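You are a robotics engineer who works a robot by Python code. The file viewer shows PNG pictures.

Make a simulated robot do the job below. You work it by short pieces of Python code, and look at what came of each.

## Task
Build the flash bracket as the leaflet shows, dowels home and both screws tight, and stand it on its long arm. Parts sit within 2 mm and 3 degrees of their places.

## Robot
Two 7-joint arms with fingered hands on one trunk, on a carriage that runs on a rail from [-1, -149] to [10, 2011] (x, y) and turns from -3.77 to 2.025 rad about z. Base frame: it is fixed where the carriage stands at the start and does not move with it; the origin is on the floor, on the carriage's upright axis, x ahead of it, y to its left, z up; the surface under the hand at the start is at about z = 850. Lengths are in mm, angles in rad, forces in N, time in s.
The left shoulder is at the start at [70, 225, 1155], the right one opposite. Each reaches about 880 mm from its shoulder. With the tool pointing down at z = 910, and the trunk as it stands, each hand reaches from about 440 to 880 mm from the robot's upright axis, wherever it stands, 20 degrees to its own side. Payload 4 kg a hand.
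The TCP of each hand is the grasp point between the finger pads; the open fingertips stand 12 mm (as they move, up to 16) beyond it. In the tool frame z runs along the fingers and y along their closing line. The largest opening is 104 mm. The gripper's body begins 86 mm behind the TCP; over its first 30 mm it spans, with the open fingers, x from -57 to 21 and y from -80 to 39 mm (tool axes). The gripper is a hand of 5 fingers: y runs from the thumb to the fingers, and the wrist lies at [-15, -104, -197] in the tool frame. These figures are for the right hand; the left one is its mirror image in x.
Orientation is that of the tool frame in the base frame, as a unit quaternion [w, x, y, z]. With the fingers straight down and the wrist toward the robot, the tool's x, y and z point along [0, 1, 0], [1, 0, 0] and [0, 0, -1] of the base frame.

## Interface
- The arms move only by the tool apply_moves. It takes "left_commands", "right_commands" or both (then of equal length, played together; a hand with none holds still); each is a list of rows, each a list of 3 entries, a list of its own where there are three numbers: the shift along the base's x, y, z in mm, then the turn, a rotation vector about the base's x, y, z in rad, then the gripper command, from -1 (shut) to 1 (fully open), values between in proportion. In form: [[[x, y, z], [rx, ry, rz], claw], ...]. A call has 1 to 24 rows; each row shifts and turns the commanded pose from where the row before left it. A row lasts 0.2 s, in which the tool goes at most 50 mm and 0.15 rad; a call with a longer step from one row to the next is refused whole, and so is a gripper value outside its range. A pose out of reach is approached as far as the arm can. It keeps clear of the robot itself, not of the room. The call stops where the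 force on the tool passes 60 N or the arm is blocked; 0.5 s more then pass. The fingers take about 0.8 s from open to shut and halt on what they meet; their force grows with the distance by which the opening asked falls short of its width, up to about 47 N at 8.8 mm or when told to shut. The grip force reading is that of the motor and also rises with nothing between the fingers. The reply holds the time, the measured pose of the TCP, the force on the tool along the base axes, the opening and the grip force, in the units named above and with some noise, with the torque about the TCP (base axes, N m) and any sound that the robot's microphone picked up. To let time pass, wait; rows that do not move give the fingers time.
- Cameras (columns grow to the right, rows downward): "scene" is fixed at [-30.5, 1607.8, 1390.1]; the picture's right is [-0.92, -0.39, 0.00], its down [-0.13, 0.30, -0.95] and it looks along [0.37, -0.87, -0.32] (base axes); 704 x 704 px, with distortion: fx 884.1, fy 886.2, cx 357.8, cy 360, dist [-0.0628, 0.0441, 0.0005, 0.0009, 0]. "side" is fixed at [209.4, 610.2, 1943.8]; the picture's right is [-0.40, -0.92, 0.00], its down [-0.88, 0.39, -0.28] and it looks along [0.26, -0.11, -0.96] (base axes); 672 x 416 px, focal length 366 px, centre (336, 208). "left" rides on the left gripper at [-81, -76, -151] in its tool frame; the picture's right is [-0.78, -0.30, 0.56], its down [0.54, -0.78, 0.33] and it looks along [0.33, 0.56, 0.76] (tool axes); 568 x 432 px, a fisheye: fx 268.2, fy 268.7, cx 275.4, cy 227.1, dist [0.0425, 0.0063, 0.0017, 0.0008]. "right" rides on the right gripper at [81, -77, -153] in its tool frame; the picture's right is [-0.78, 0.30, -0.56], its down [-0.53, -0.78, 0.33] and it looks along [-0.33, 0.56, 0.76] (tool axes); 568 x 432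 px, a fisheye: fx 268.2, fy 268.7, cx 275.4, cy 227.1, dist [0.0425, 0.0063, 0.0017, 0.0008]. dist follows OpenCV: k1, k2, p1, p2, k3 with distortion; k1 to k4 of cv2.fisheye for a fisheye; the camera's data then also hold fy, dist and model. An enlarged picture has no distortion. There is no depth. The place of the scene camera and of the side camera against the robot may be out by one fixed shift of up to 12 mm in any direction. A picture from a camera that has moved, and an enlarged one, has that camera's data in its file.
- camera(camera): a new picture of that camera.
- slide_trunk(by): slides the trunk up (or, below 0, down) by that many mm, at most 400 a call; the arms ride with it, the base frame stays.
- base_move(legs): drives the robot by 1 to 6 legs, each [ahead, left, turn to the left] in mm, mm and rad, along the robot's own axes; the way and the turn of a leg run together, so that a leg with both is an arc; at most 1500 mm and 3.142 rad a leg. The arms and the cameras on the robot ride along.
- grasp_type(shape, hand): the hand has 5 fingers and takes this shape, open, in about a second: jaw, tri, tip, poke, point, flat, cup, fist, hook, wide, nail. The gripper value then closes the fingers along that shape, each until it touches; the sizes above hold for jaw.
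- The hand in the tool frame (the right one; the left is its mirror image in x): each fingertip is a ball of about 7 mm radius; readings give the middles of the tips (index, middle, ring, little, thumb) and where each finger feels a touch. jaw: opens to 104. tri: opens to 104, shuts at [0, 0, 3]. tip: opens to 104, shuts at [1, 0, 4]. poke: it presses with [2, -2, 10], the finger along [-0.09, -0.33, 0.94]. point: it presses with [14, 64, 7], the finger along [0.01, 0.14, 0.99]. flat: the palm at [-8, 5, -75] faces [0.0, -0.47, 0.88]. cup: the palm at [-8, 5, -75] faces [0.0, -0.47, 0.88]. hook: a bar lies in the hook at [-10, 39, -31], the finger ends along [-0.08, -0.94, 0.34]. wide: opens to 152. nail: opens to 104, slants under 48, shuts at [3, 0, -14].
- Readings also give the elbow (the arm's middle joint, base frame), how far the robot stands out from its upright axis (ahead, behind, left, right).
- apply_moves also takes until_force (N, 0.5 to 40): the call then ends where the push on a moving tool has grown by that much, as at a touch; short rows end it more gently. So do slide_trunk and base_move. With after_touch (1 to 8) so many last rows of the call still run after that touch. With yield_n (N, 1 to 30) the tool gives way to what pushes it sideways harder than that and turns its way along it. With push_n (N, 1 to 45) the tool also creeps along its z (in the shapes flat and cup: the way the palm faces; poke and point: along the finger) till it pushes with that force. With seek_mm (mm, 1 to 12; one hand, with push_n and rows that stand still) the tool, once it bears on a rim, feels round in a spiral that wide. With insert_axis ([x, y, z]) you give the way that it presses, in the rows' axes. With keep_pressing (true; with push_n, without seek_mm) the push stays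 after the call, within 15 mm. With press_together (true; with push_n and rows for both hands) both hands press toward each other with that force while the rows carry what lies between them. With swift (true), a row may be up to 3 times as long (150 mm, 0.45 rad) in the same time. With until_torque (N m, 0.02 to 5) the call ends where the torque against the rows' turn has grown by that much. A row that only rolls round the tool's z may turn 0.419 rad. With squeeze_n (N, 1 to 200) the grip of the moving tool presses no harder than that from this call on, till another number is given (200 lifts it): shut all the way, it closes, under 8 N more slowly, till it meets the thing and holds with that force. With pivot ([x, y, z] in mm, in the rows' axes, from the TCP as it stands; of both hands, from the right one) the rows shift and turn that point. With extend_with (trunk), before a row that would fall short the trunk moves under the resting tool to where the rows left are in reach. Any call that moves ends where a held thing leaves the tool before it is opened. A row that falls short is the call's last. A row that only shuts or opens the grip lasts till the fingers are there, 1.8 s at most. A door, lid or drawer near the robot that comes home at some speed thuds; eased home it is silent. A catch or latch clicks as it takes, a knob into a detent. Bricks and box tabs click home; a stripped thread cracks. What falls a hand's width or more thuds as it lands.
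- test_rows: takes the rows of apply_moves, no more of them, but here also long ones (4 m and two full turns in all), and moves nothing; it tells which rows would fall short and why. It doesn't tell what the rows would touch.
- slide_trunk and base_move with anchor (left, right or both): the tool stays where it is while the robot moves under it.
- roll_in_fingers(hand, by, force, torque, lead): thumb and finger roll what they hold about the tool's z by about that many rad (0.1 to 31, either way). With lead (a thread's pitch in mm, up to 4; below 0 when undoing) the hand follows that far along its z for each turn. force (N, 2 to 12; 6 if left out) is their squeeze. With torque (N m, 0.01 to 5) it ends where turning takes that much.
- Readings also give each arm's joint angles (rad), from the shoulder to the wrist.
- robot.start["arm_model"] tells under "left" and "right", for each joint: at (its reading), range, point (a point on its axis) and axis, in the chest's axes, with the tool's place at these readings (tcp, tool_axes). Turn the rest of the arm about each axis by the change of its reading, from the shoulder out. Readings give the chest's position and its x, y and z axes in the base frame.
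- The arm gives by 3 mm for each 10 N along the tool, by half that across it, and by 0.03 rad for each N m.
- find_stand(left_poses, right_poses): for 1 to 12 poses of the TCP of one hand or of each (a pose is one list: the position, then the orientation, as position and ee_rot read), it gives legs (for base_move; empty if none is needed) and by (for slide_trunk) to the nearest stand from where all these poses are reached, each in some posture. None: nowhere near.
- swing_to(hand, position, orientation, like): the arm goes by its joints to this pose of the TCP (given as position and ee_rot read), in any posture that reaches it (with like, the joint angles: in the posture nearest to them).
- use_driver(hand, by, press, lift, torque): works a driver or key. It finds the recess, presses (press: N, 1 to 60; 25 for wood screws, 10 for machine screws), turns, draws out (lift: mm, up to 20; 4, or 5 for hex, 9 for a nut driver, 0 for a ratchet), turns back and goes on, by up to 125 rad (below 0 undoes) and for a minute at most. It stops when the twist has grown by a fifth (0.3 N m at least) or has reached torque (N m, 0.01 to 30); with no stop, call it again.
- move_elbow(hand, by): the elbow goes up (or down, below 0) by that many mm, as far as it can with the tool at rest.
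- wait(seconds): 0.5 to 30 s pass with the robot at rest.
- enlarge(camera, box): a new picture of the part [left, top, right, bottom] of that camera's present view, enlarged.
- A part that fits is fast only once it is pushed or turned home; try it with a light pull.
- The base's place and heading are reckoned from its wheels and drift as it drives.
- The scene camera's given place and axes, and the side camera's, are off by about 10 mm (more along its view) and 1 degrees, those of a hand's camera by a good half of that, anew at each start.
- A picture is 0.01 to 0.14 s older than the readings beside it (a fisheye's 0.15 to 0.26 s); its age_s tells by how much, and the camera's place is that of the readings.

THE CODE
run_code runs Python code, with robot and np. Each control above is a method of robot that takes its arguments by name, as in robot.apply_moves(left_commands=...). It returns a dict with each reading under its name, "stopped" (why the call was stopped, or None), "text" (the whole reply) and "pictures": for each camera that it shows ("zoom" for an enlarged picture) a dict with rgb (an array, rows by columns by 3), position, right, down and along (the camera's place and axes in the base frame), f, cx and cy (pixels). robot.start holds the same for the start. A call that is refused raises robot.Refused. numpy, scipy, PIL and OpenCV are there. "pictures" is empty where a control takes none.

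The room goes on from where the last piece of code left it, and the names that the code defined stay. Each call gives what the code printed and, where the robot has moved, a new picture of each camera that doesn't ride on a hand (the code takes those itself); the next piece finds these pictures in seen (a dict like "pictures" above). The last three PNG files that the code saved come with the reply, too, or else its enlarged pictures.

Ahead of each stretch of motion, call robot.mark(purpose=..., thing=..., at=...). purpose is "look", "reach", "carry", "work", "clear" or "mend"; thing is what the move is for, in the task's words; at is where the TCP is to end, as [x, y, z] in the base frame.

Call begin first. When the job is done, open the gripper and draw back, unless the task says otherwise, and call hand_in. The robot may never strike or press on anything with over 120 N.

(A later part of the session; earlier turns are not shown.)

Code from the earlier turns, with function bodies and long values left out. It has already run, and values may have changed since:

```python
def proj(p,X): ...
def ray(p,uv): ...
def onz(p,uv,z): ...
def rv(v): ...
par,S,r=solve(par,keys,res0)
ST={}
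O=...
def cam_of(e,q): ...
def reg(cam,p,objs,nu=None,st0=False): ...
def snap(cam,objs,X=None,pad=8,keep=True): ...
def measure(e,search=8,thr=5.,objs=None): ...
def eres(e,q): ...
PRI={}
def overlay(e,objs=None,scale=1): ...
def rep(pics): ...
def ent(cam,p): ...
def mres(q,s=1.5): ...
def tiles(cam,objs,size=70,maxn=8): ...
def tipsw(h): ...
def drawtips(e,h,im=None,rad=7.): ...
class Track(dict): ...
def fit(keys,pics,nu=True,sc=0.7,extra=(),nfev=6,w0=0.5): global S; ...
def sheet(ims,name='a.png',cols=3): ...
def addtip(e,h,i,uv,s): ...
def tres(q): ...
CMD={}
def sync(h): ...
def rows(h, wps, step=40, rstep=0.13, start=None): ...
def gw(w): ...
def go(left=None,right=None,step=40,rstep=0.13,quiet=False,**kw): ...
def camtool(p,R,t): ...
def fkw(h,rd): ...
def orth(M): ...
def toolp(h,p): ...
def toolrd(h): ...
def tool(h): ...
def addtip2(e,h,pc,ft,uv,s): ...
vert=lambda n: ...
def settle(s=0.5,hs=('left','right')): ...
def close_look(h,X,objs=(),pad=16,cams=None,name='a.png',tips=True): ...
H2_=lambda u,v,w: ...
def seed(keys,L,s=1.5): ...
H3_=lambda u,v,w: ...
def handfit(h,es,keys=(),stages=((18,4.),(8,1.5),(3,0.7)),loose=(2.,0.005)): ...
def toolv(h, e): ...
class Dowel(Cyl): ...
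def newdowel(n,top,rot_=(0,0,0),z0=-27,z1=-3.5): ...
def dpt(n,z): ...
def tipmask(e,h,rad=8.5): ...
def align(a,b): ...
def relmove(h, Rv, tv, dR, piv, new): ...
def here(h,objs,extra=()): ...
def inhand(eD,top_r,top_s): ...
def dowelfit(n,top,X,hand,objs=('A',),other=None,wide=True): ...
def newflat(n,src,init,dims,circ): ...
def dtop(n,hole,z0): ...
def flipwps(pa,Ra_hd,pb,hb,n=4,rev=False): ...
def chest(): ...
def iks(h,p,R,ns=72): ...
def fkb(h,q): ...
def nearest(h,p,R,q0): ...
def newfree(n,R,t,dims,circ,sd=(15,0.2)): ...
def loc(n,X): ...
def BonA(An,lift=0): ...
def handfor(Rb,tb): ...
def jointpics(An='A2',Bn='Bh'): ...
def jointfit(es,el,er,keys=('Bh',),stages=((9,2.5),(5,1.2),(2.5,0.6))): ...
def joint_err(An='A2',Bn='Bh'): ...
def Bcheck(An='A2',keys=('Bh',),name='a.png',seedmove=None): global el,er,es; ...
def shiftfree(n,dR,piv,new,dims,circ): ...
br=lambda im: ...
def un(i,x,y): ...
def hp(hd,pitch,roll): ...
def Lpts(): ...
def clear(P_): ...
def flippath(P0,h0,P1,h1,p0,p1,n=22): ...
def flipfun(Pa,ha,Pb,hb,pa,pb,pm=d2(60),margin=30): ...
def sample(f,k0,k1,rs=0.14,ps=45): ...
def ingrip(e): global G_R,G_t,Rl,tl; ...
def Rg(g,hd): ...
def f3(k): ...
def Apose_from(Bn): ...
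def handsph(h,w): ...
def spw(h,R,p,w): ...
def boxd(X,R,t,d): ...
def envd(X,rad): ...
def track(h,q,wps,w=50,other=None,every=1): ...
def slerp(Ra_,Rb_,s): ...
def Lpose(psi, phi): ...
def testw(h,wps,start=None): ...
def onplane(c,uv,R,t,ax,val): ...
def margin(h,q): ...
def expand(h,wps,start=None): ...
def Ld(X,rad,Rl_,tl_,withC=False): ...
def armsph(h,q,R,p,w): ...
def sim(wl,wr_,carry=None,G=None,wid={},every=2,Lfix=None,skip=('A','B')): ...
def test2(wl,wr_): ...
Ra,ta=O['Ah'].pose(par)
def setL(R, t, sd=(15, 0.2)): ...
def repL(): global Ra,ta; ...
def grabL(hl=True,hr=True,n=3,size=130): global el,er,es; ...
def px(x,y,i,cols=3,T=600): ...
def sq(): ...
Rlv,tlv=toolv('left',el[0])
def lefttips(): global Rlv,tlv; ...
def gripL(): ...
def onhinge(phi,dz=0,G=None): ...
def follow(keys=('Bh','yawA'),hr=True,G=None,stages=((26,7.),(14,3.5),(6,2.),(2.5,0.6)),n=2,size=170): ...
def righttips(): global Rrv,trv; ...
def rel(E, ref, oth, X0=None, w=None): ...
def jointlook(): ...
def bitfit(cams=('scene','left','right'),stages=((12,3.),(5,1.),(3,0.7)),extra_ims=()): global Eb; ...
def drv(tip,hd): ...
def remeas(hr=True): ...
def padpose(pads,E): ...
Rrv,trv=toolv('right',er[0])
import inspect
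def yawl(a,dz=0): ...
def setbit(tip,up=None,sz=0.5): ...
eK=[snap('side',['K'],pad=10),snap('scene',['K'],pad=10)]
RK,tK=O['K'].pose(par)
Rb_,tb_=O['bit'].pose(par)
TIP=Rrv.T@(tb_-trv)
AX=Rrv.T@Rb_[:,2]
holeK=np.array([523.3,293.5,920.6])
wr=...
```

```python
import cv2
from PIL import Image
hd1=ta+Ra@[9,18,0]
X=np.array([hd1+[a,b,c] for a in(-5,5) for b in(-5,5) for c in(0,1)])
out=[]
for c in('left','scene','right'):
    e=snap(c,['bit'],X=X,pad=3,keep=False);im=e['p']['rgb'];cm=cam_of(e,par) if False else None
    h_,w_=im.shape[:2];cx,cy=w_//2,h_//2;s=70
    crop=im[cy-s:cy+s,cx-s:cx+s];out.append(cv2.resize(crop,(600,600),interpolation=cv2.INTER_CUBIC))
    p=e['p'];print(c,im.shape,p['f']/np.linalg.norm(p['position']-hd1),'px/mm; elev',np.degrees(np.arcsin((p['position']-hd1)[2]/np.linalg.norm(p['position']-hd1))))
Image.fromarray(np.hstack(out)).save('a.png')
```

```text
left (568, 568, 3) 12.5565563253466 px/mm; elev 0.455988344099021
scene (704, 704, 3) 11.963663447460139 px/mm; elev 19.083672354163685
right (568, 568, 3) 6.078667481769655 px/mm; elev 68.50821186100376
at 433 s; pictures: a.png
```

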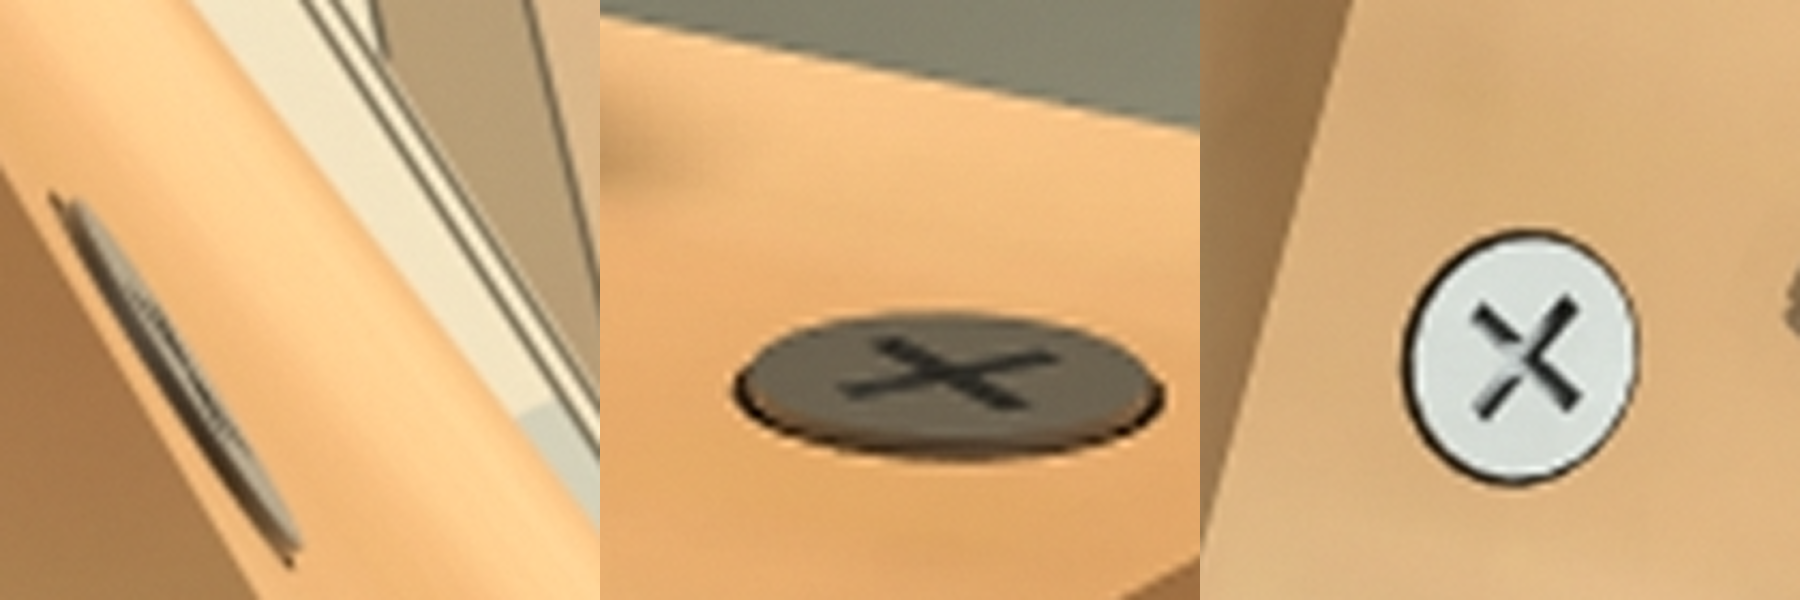

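```python
out=[]
def zoomat(c,P,s=70,r=5):
    X=np.array([P+[a,b,d] for a in(-r,r) for b in(-r,r) for d in(-r,r)])
    e=snap(c,['Ah','Bh'],X=X,pad=3,keep=False);im=e['p']['rgb']
    h_,w_=im.shape[:2];cx,cy=w_//2,h_//2
    crop=im[max(0,cy-s):cy+s,max(0,cx-s):cx+s].astype(float);crop=(crop/255)**0.6*255
    return cv2.resize(crop.astype(np.uint8),(600,600),interpolation=cv2.INTER_CUBIC),e
pts_=[[18,-35,18],[0,-35,18],[0,35,18],[18,-35,168],[0,-35,168],[0,35,168]]
ZZ=[zoomat('scene',ta+Ra@p) for p in pts_]
Image.fromarray(np.vstack([np.hstack([z[0] for z in ZZ[:3]]),np.hstack([z[0] for z in ZZ[3:]])])).save('a.png')
print([z[1]['p']['f']/np.linalg.norm(z[1]['p']['position']-ta)*600/140 for z in ZZ])
```

```text
[np.float64(52.14586474746704), np.float64(52.14586474746704), np.float64(52.14586474746704), np.float64(52.14586474746704), np.float64(52.14586474746704), np.float64(52.14586474746704)]
at 433 s; pictures: a.png
```

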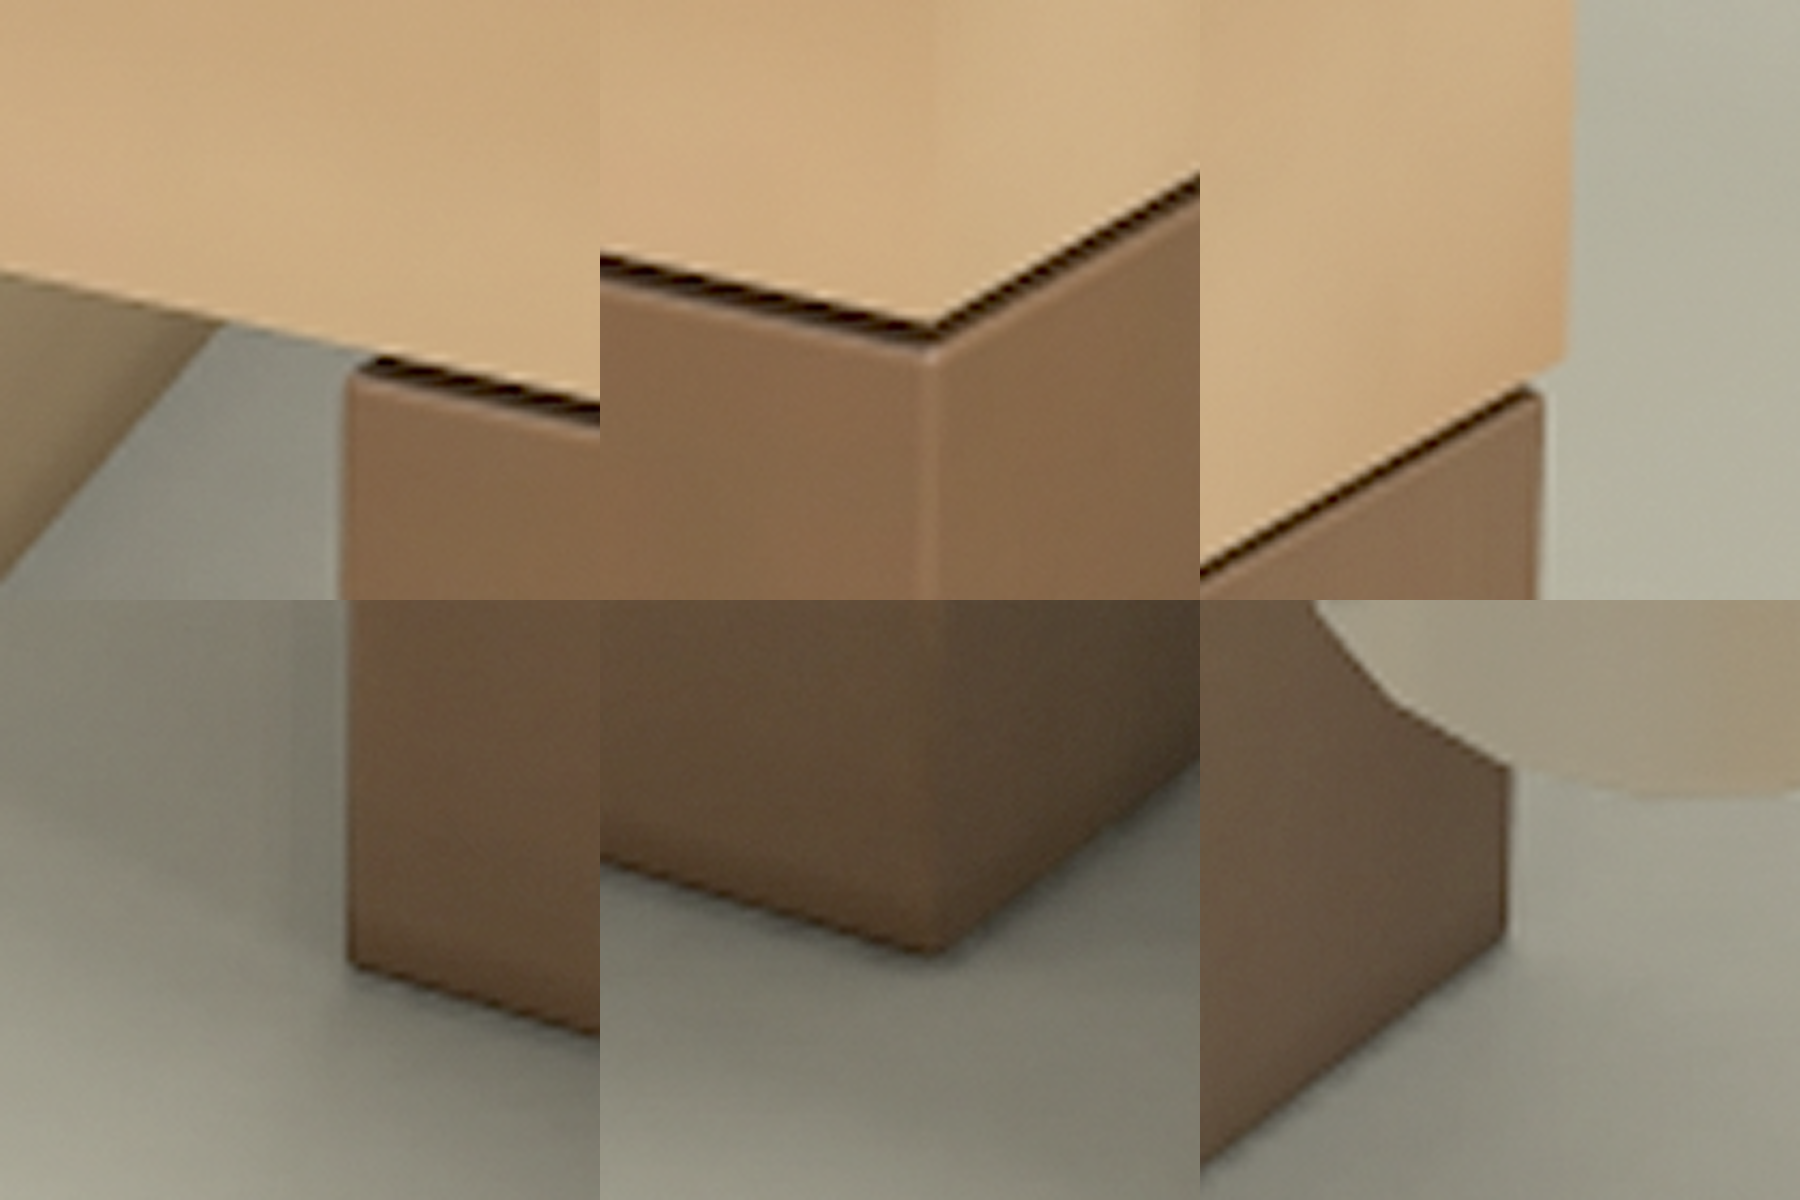

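```python
def crop2uv(e,x,y,s=70):
    h_,w_=e['p']['rgb'].shape[:2];return np.array([w_//2-s+(x+.5)*2*s/600-.5,h_//2-s+(y+.5)*2*s/600-.5])
def zat(e,uv,P):
    c=cam_of(e,par);d=ray(c,np.array([uv]))
    d=np.array(d).reshape(-1,3)[-1];o=c['position'];t=((P-o)[:2]@d[:2])/(d[:2]@d[:2]);return o+t*d
ZA=zoomat('scene',ta+Ra@[0,-35,0])
P=ta+Ra@[0,-35,18]
print(zat(ZZ[1][1],crop2uv(ZZ[1][1],332,324),P),zat(ZZ[1][1],crop2uv(ZZ[1][1],332,352),P),zat(ZZ[4][1],crop2uv(ZZ[4][1],330,357),ta+Ra@[0,-35,168]))
print(par['zt'],PRI.get('gap'),par['gap'])
Image.fromarray(ZA[0]).save('a.png')
```

```text
[ 319.28   648.038 1001.006] [ 319.27   648.034 1000.449] [318.76  648.087 850.801]
[850.551] (array([0.]), array([5.])) [0.06]
at 433 s; pictures: a.png
```

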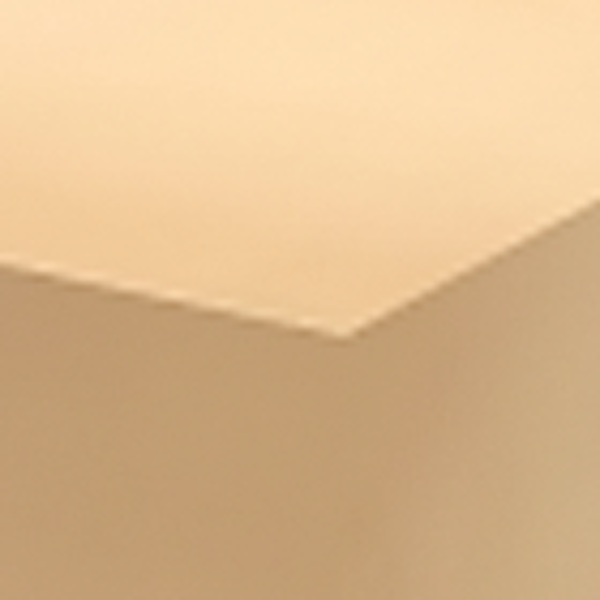

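```python
CMD['right']=(Rrv,trv)
robot.mark(purpose='carry',thing='driver, back to its block',at=[float(x) for x in wr[-2][0]])
r=go(right=wr)
et=tiles('right',['K'],size=170,maxn=2)
eK=[snap('side',['K'],pad=10),snap('scene',['K'],pad=10)]
Rrv,trv=handfit('right',eK+et,keys=('K',))
print(par['K'],'tip',trv+Rrv@TIP,'axis',Rrv@AX)
ez=snap('right',['K'],X=np.array([holeK+[a,b,c] for a in(-12,12) for b in(-12,12) for c in(0,20)]),pad=4,keep=False)
sheet([overlay(e) for e in eK+et]+[ez['p']['rgb']],'a.png',3)
```

```text
t 437.3 stopped: None
right [ 528.5  306.9 1085.5] y [ 0.99  -0.14   0.026] z [ 0.019 -0.05  -0.999] F [0.0, 1.0, -3.3] T [0.07, 0.0, 0.0] w 25.7 g 47.6 q [2.239, 0.398, -2.002, 1.792, -1.609, 1.614, -1.204] elb [457.8, 6.2, 1346.0]
left_mean force: [-0.18, -0.35, 5.21] | left_touch: [[-5.2, 34.6, 3.6], [11.1, 34.2, 4.0], [28.7, 33.0, 0.2], [43.3, 30.9, -6.6], [-0.5, -35.8, 2.1]] | right_mean force: [-0.01, 0.0, -3.47] | right_touch: [[6.1, 14.1, 3.2], [-8.8, 18.9, 3.7], [-25.1, 23.3, 0.8], -, [-10.3, -25.2, -0.3]] | right joints allow a turn about the tool's z of: [4.712, -1.571] | stops so far: 1, the hardest at 65 N
right off cmd [-0.375  1.303  0.083] [-0.    -0.    -0.004]
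[('side', 115, 0.44), ('scene', 88, 0.17), ('right', 52, 0.07)]
nr94 [ 0.204 -0.29   0.309  0.002  0.    -0.001]
[517.936 346.858  -1.473] tip [523.964 294.621 932.809] axis [-0.002  0.001  1.   ]
sheet scale 0.8522727272727273
at 437 s; pictures: scene, side, a.png
```

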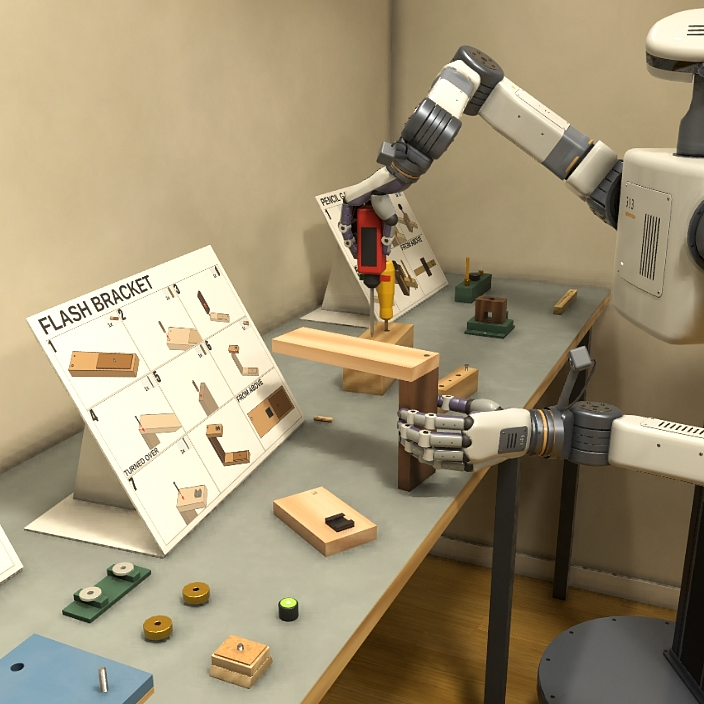

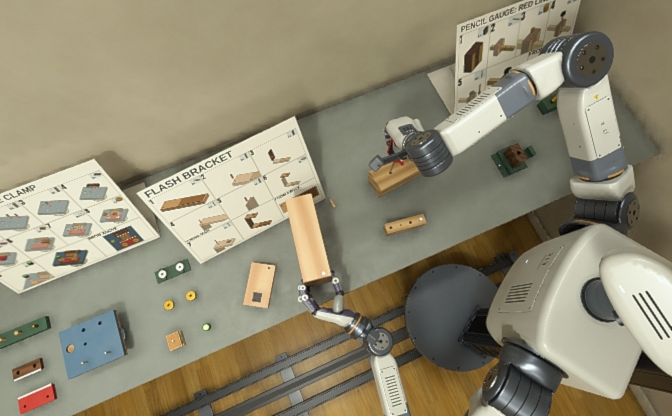

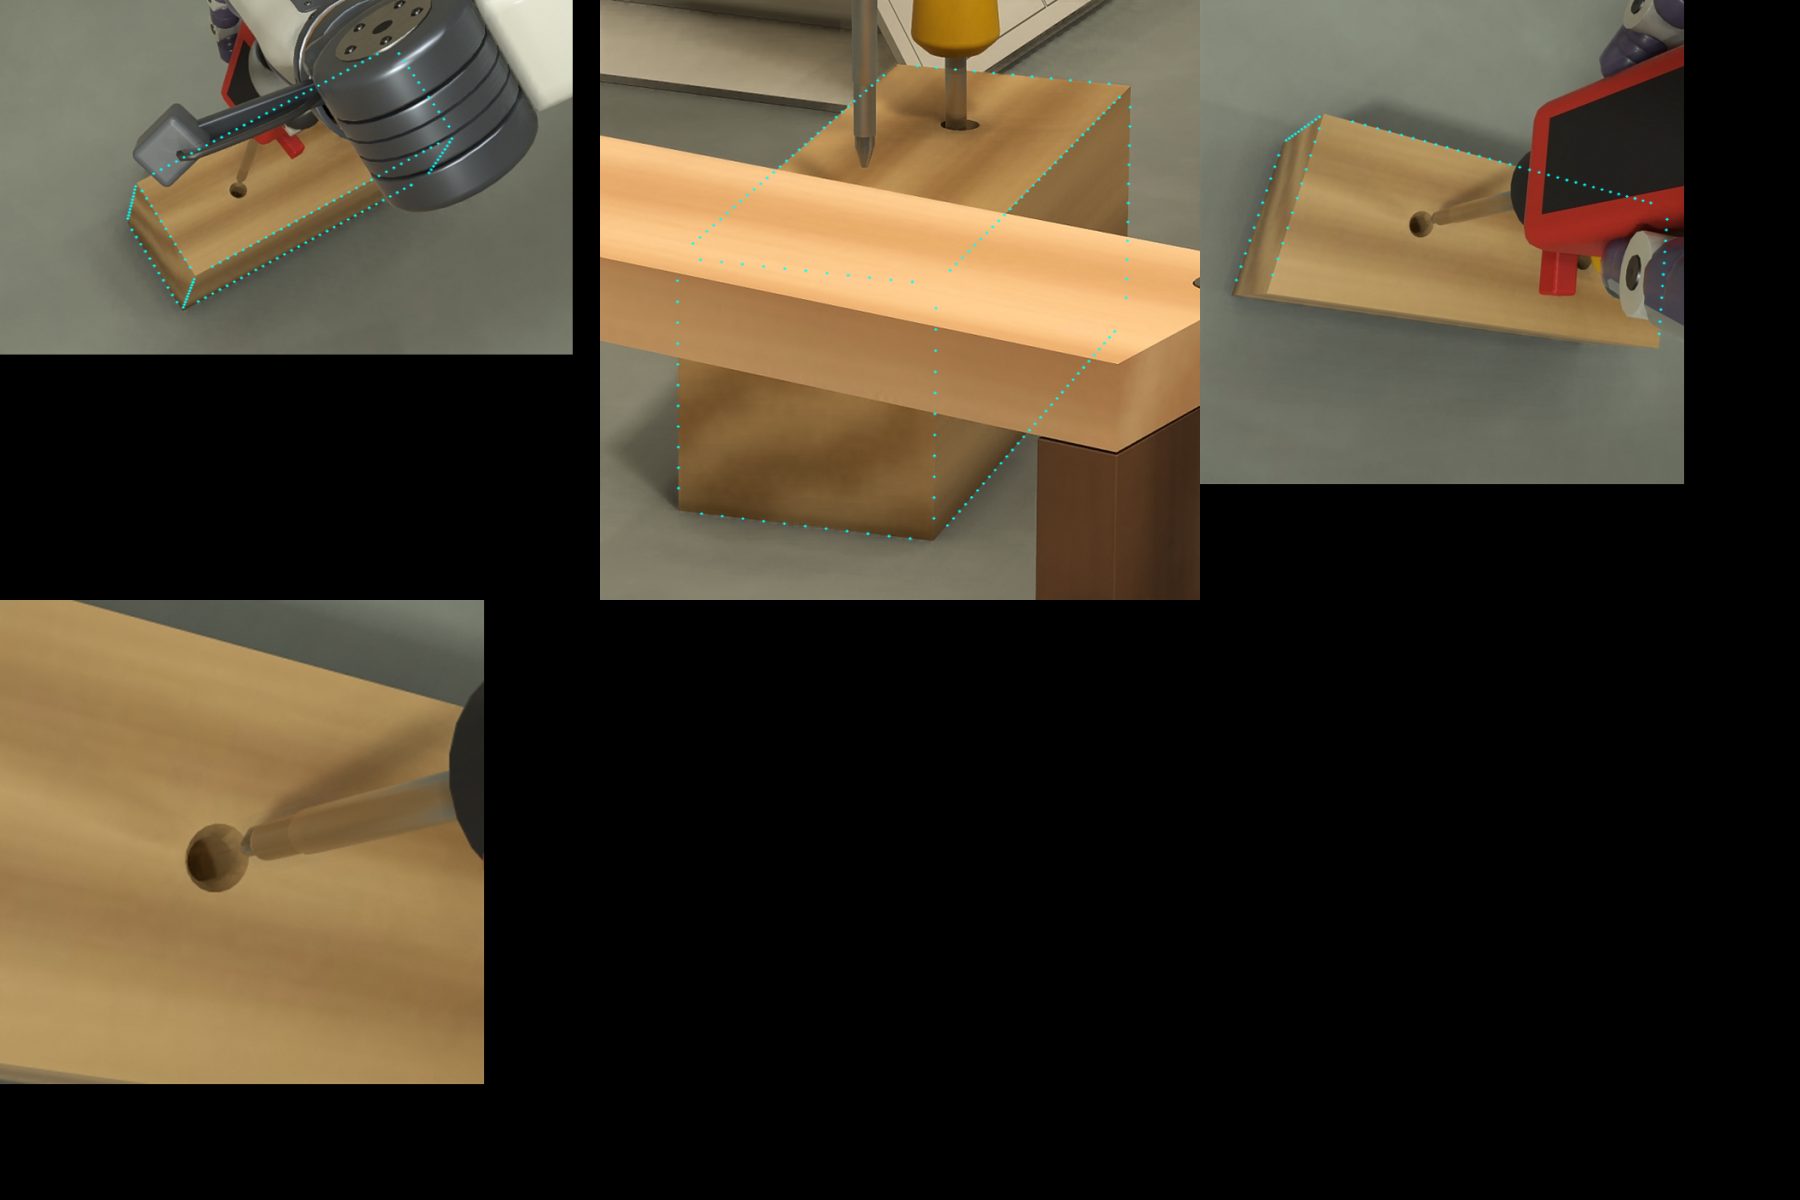

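```python
c=cam_of(ez,par);k=1/0.85227
hc=onz(c,np.array([[217*k,(858-600)*k]]),920.6);print('hole',hc)
print('tip proj',proj(c,np.array([trv+Rrv@TIP]))/k)
setbit(trv+Rrv@TIP,Rrv@AX);bitfit(cams=('scene','right'))
```

```text
hole [[522.862 294.416 920.6  ]]
tip proj [[247.374 244.308]]
[('scene', 32, 1.08), ('right', 9, 0.32)]
[523.822 295.09  932.809  -0.008   0.001  -0.   ] [0.495 0.97  0.5   0.024 0.011 0.   ] axis [0.001 0.008 1.   ]
at 437 s; pictures: a.png
```

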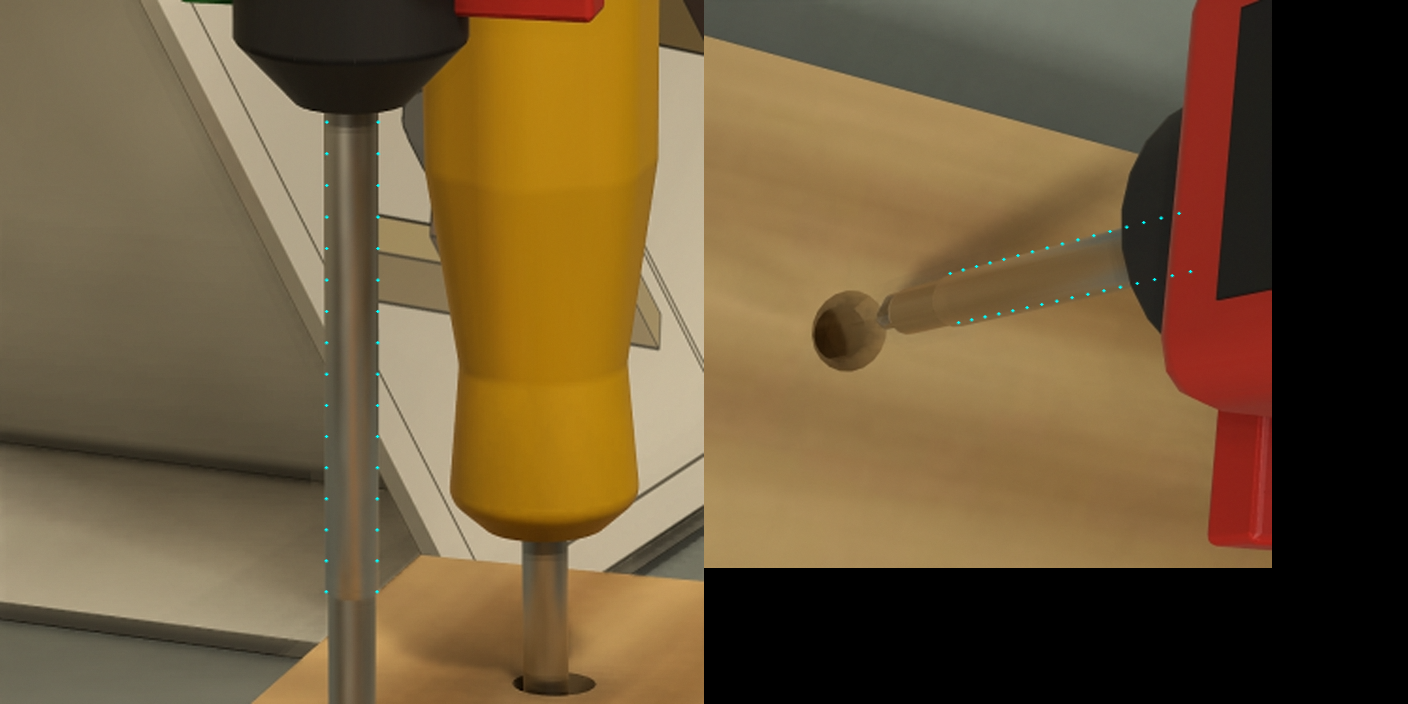

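```python
holeK=np.array([522.9,294.4,920.6])
CMD['right']=(Rrv,trv)
pa,Rd=drv(holeK+[0,0,2],-8);pb,_=drv(holeK+[0,0,-55],-8);pc,_=drv(holeK+[0,0,-70],-8)
robot.mark(purpose='carry',thing='driver, into its block',at=[float(x) for x in pc+[0,0,3]])
r=go(right=[(pa,Rd,-1,2),(pb,Rd,-1,6),(pc,Rd,-1,4)],until_force=5)
print(tool('right')[1]+Rd@TIP)
```

```text
t 439.1 stopped: stopped in row 5 (right hand): the force on the tool changed by as much as was asked; the commanded pose now lies on the row's line, as far along as the tool got
right [ 527.4  307.4 1062.6] y [ 0.99  -0.14   0.027] z [ 0.02  -0.051 -0.998] F [-0.2, 0.5, -4.4] T [0.07, -0.04, 0.03] w 26.1 g 47.3 q [2.211, 0.393, -2.028, 1.817, -1.637, 1.587, -1.164] elb [463.5, 13.6, 1336.2]
left_touch: [[-4.5, 33.9, 4.6], [11.2, 33.7, 4.2], [27.6, 33.7, -0.2], [44.6, 31.0, -7.4], [0.3, -35.6, 2.4]] | right_touch: [[5.7, 14.6, 3.1], [-8.7, 18.5, 3.5], [-24.7, 22.7, 0.9], -, [-9.9, -25.0, 1.0]] | right joints allow a turn about the tool's z of: [4.712, -1.571] | stops so far: 1, the hardest at 65 N | stopped in row 5 (right hand): the force on the tool changed by as much as was asked; the commanded pose now lies on the row's line, as far along as the tool got
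right off cmd [ 0.347  0.111 58.673] [ 0.     0.001 -0.003]
[523.247 294.511 909.273]
at 439 s; pictures: scene, side
```

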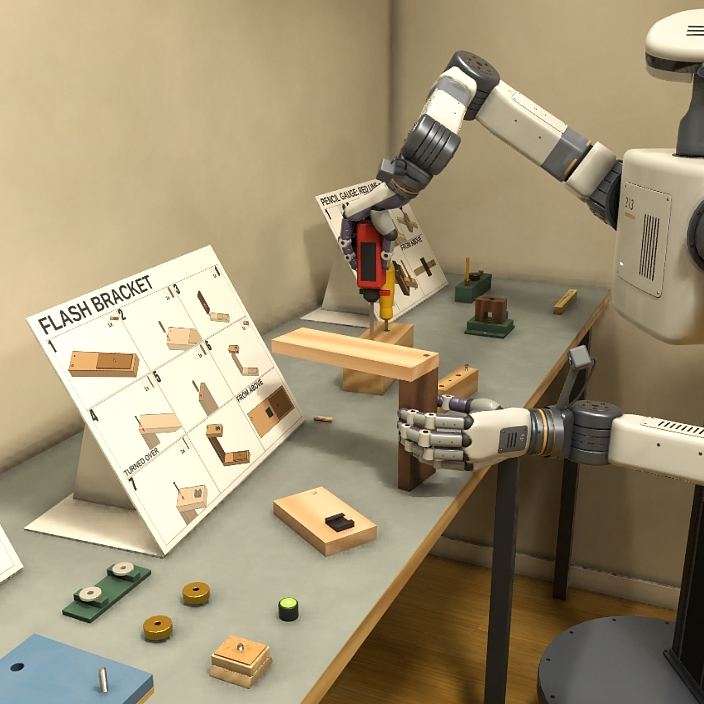

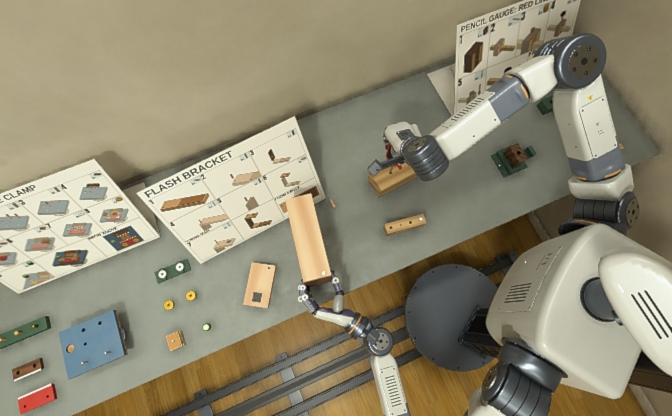

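```python
et=tiles('right',['K'],size=170,maxn=2)
eK=[snap('side',['K'],pad=10),snap('scene',['K'],pad=10)]
Rrv,trv=handfit('right',eK+et,keys=('K',))
print(par['K'],'tip',trv+Rrv@TIP,'axis',Rrv@AX)
ez=snap('right',['K'],X=np.array([holeK+[a,b,c] for a in(-12,12) for b in(-12,12) for c in(0,20)]),pad=4,keep=False)
setbit(trv+Rrv@TIP,Rrv@AX);bitfit(cams=('scene','right'),extra_ims=[ez['p']['rgb']])
```

```text
[('side', 110, 0.45), ('scene', 90, 0.18), ('right', 51, 0.07)]
nr95 [-0.737 -0.41   0.695  0.001  0.001 -0.001]
[517.933 346.83   -1.472] tip [524.016 294.624 908.679] axis [0.    0.001 1.   ]
[('scene', 31, 1.44), ('right', 10, 1.19)]
[524.014 295.46  908.678  -0.011  -0.004   0.   ] [0.525 1.023 0.5   0.025 0.011 0.   ] axis [-0.004  0.011  1.   ]
sheet scale 0.8522727272727273
at 439 s; pictures: a.png
```

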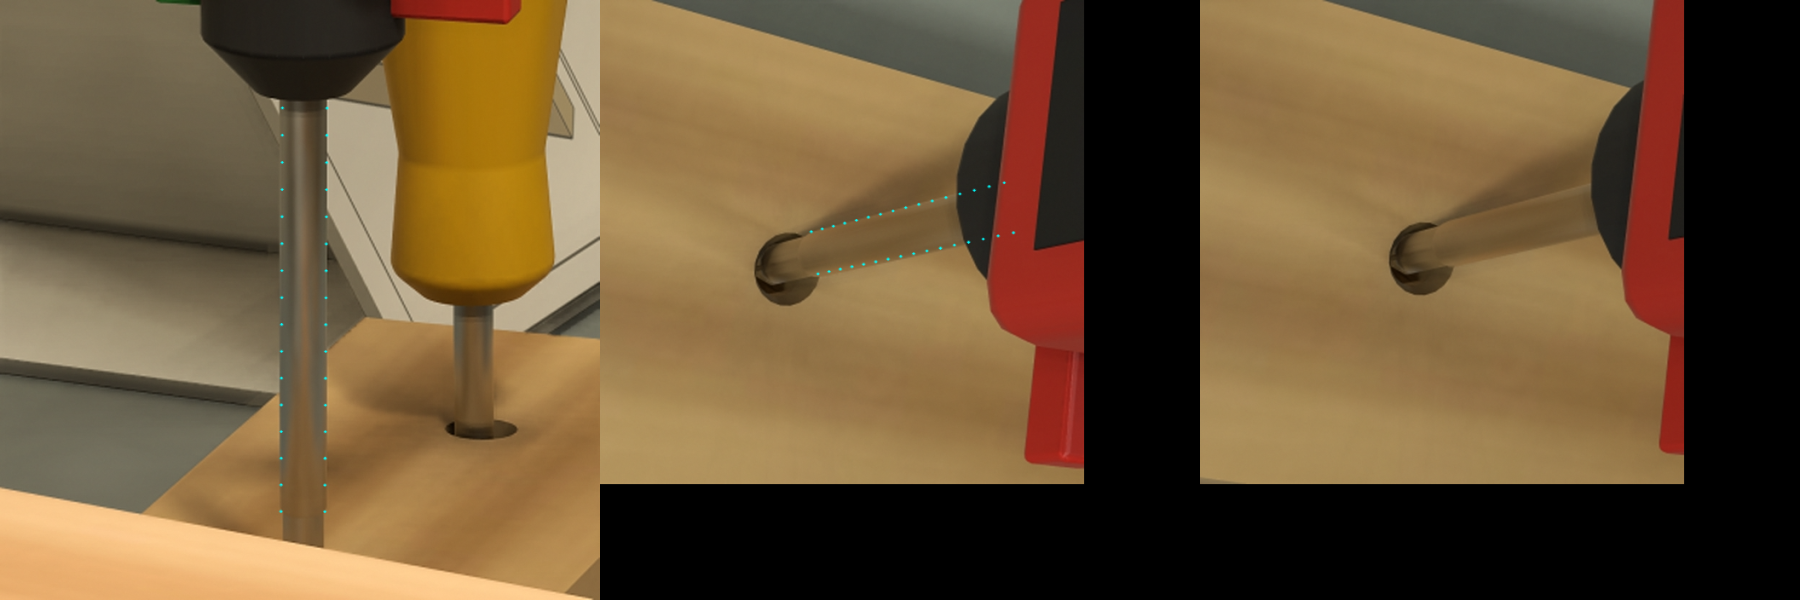

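```python
CMD['right']=(Rrv,trv)
r=go(right=[(trv+[-1.1,-0.3,-2],None,-1,1),(trv+[-1.1,-0.3,-44],None,-1,4),(trv+[-1.1,-0.3,-58],None,-1,4)],until_force=7)
print(tool('right')[1]+Rd@TIP)
```

```text
t 442.7 stopped: stopped in row 9 (right hand): the force on the tool changed by as much as was asked; the commanded pose now lies on the row's line, as far along as the tool got
right [ 526.5  307.1 1008. ] y [ 0.99  -0.139  0.023] z [ 0.017 -0.044 -0.999] F [-0.1, -0.6, -1.2] T [0.02, -0.02, 0.03] w 26.1 g 46.5 q [2.126, 0.389, -2.072, 1.866, -1.724, 1.536, -1.066] elb [475.2, 19.4, 1310.3]
left_touch: [[-6.4, 33.7, 4.1], [11.2, 33.7, 4.2], [27.9, 33.0, -0.6], [42.8, 30.7, -7.6], [-0.5, -35.8, 2.6]] | right_touch: [[6.5, 14.0, 3.2], [-9.0, 17.1, 3.7], [-24.0, 22.5, 1.3], -, [-9.6, -24.9, 0.8]] | right joints allow a turn about the tool's z of: [4.538, -1.571] | stops so far: 1, the hardest at 65 N | stopped in row 9 (right hand): the force on the tool changed by as much as was asked; the commanded pose now lies on the row's line, as far along as the tool got
right off cmd [-0.353 -0.744  5.765] [ 0.011  0.003 -0.002]
[522.61  293.773 856.425]
at 443 s; pictures: scene, side
```

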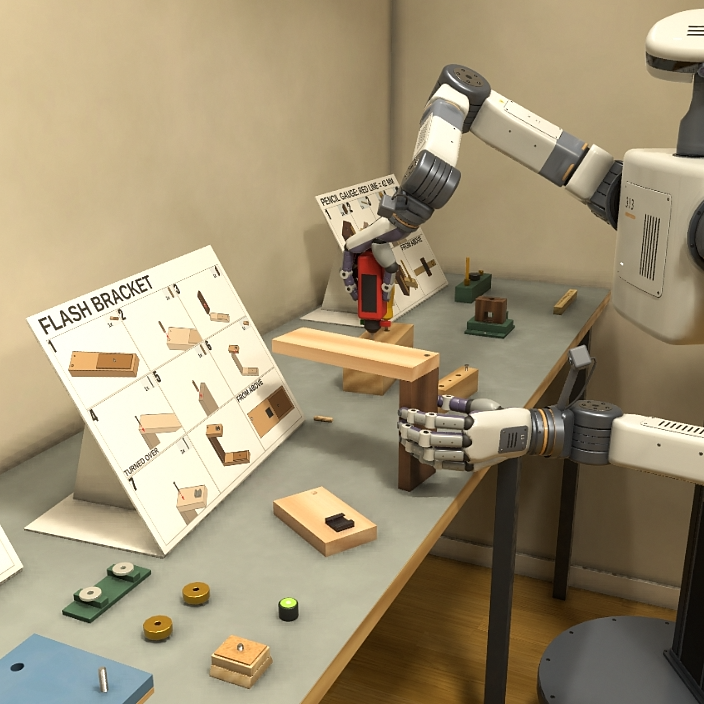

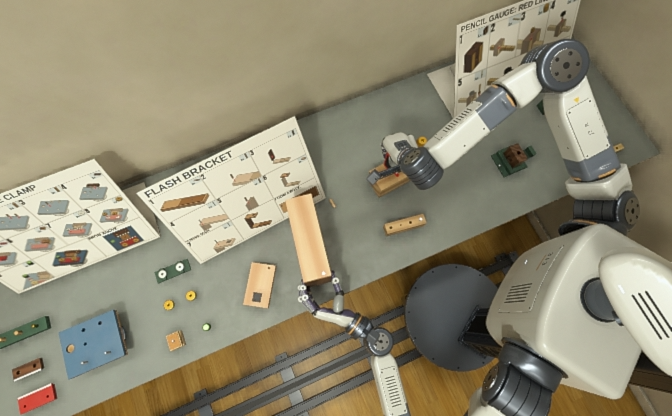

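```python
Rr0,pr0=CMD['right']
robot.mark(purpose='clear',thing='driver, left standing in its block',at=[float(x) for x in pr0+[0,0,5]])
r=go(right=[(None,None,0.5,3),(pr0+[0,0,5],None,0.6,1),(None,None,0.6,2)])
print(ST['right_fingertips'])
ims=[snap(c,['K'],X=np.array([holeK+[a,b,d] for a in(-50,50) for b in(-50,50) for d in(0,150)]),pad=4,keep=False)['p']['rgb'] for c in('scene','side','right')]
sheet(ims,'a.png',3)
```

```text
t 444.8 stopped: None
right [ 526.7  308.7 1011.7] y [ 0.99  -0.139  0.023] z [ 0.017 -0.044 -0.999] F [0.4, 0.4, -0.3] T [0.0, 0.0, 0.0] w 83.7 g 0.1 q [2.129, 0.387, -2.065, 1.861, -1.716, 1.539, -1.072] elb [474.3, 22.1, 1313.5]
left_mean force: [1.08, 0.19, 0.81] | left_touch: [[-6.7, 34.1, 4.0], [11.2, 33.4, 3.4], [28.1, 32.5, 0.5], [42.7, 31.3, -6.3], [-0.3, -35.5, 1.9]] | right_mean force: [-0.37, 0.23, 0.5] | right joints allow a turn about the tool's z of: [4.538, -1.571] | stops so far: 1, the hardest at 65 N
right off cmd [-0.753  0.135 -2.747] [-0.002  0.001  0.001]
[[6.4, 49.1, 3.6], [-11.2, 47.7, 3.0], [-27.4, 49.3, -0.2], [-41.7, 46.6, -14.0], [0.2, -51.0, 2.6]]
sheet scale 0.8522727272727273
at 445 s; pictures: scene, side, a.png
```

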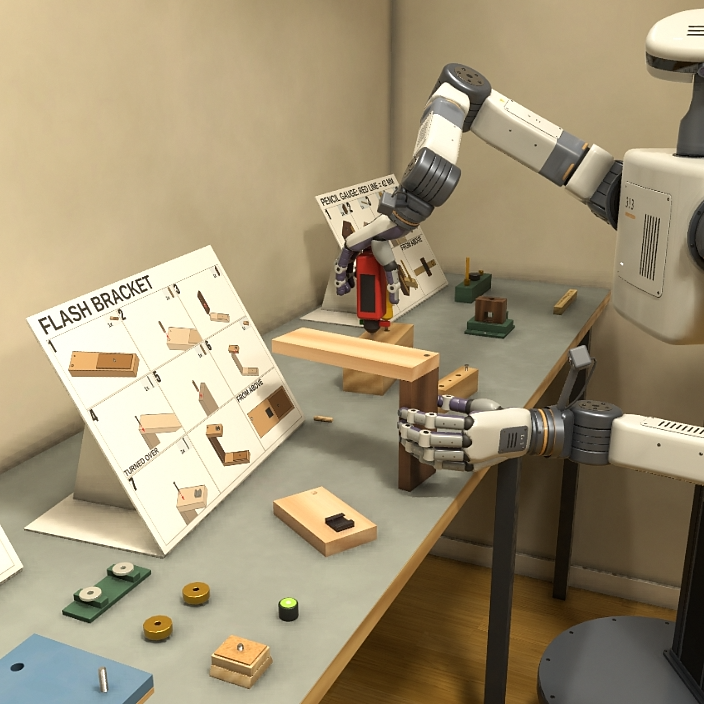

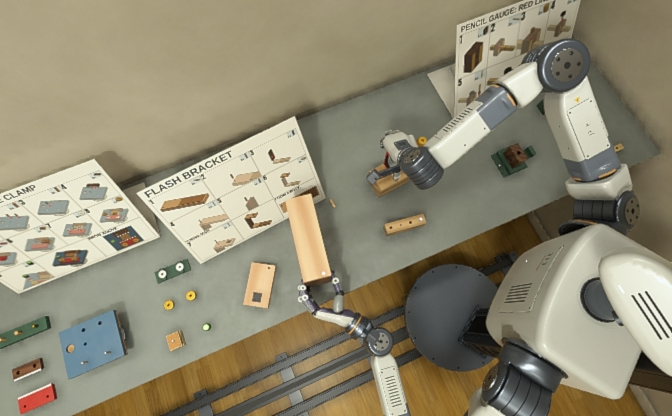

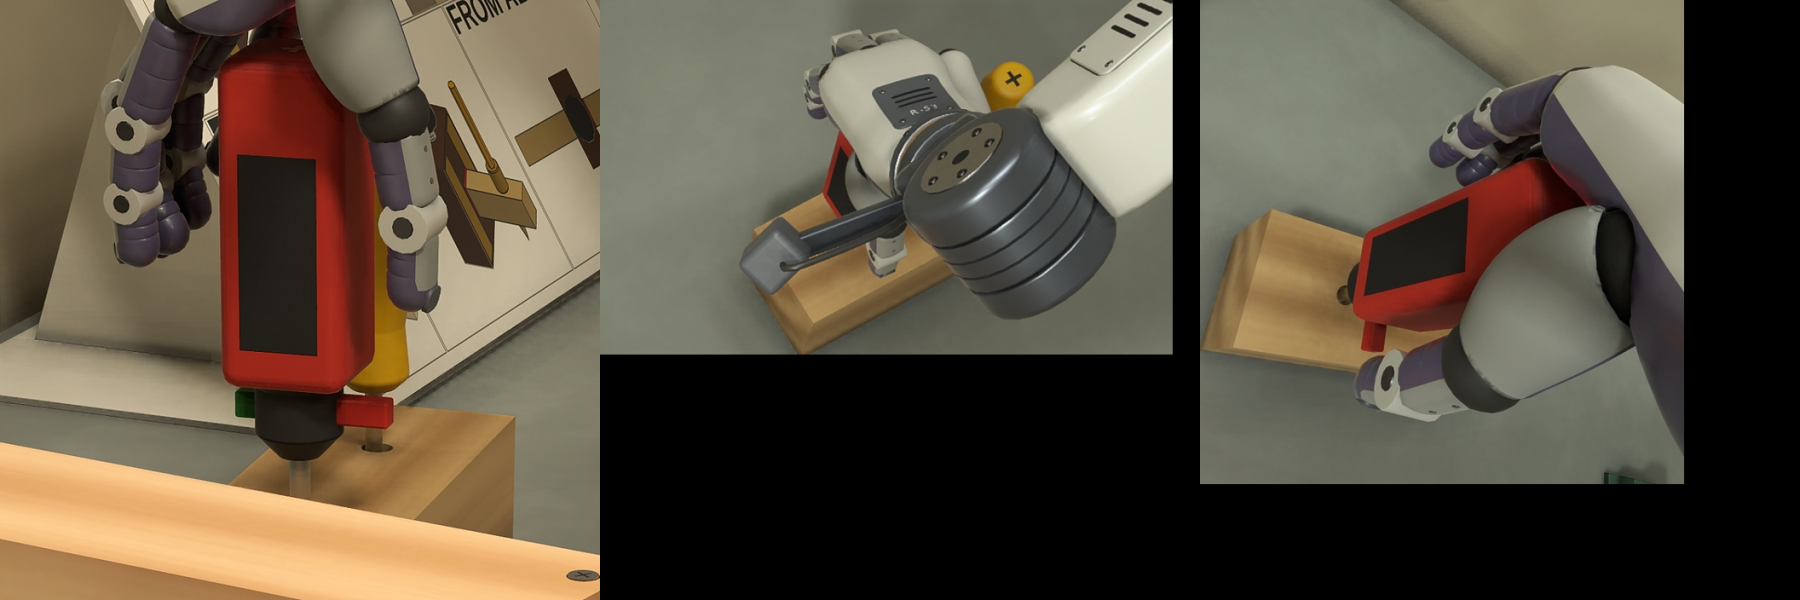

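```python
follow(hr=False);GL=gripL();CMD['left']=(Rlv,tlv)
zt=par['zt'][0]
def Lr(psi,phi,rho): return Lpose(np.radians(psi),np.radians(phi))@rv(np.array([np.radians(rho),0,0]))
def hold(p,psi,phi,rho,G=None): G=G or GL;return np.array(p,float),Lr(psi,phi,rho)@G[0]
def land(far,psi,phi,dz=0,G=None):
    G=G or GL;R=Lr(psi,phi,180);t=np.r_[far,zt+dz]-R@[220,0,0];return t+R@G[1],R@G[0]
LP=np.array([[u,v,w] for u in np.linspace(0,220,12) for v in(-35,0,35) for w in(0,18)]+[[u,v,w] for u in(0,18) for v in(-35,0,35) for w in np.linspace(30,168,7)])
def Lclear(wl,G=None,every=2):
    G=G or GL;out=[]
    for k,(p,R,g) in enumerate(expand('left',wl)):
        Rl_=R@G[0].T;tl_=p-Rl_@G[1];d=envd(LP@Rl_.T+tl_,0.);cg=Rl_@(np.array([70,0,43])-G[1]);m=np.cross(cg,[0,0,-3.])@R[:,1]
        if k%every==every-1: out.append((k+1,{x:y for x,y in d.items() if y<45 and x not in('A','B')},int(m)))
    for o in out: print(o)
for psiF_,far in((-10,(505,560)),(0,(512,585)),(10,(508,610)),(20,(503,630))):
    pL,_=land(far,psiF_,55,12)
    w1=[(*hold(tlv+[0,0,20],-9.6,0,0),-1,1),(*hold([335,610,1020],-9,18,20),-1,4),(*hold([365,605,1065],-5+psiF_*.3,36,65),-1,6),(*hold((pL+[365,605,1090])/2,psiF_*.7,50,122),-1,6),(*land(far,psiF_,55,12),-1,7)]
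    w2=[(*land(far,psiF_,ph),-1,2) for ph in(55,44,33,22,11,0)]
    print(psiF_,pL,land(far,psiF_,0)[0]);print('  ',' | '.join(l[:300] for l in testw('left',w1+w2).split('\n') if 'fingertips' not in l))
```

```text
[('scene', 371, 0.09), ('side', 182, 0.64), ('left', 140, 0.2), ('left', 84, 0.1)]
yaw [0.132] gap [0.06] ta [ 313.522  613.667 1019.258] phi 0.4175639301896322 psi -9.400911973272713 v_z -0.00028438613661019725
 far [array([536.2, 612.3, 999.7]), array([524.7, 543.2, 999.6])] Bend [array([335.8, 645.5, 851.1]), array([324.4, 576.4, 851.1]), array([318. , 648.4, 851.3]), array([306.6, 579.4, 851.3])]
left in L [ 7.295 -0.191 66.424] rot vs plan [-2.941 -3.272  1.517]
[[  8.58  -38.411  57.968]
 [  9.745 -38.84   76.728]
 [  7.267 -38.915  92.897]
 [ -4.499 -32.399 109.174]
 [ 12.474  39.275  67.635]]
[array([  9.1, -34.2,  58.7]), array([  9.6, -34. ,  76.6]), array([  7.7, -33.4,  93.6]), array([  1.8, -32.3, 108.6]), array([11. , 35.2, 66.9])]
sheet scale 0.8522727272727273
-10 [ 438.402  571.549 1074.887] [295.493 596.748 916.974]
   every row is in reach
0 [ 444.409  584.809 1074.887] [299.295 584.809 916.974]
   every row is in reach
10 [ 441.469  598.075 1074.887] [298.56  572.876 916.974]
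   left hand would fall short: row 10 (row 10: joint 5, 7 at its end (1 is at the shoulder); short by 12.0 mm and 0.052 rad; another posture of the arm reaches the last pose; with extend_with the robot looks for a place from which the rows are in reach)
20 [ 439.55   606.703 1074.887] [303.188 557.071 916.974]
   left hand would fall short: row 10 (row 10: joint 5, 7 at its end (1 is at the shoulder); short by 9.0 mm and 0.035 rad; another posture of the arm reaches the last pose; with extend_with the robot looks for a place from which the rows are in reach)
at 445 s; pictures: scene, side, a.png
```

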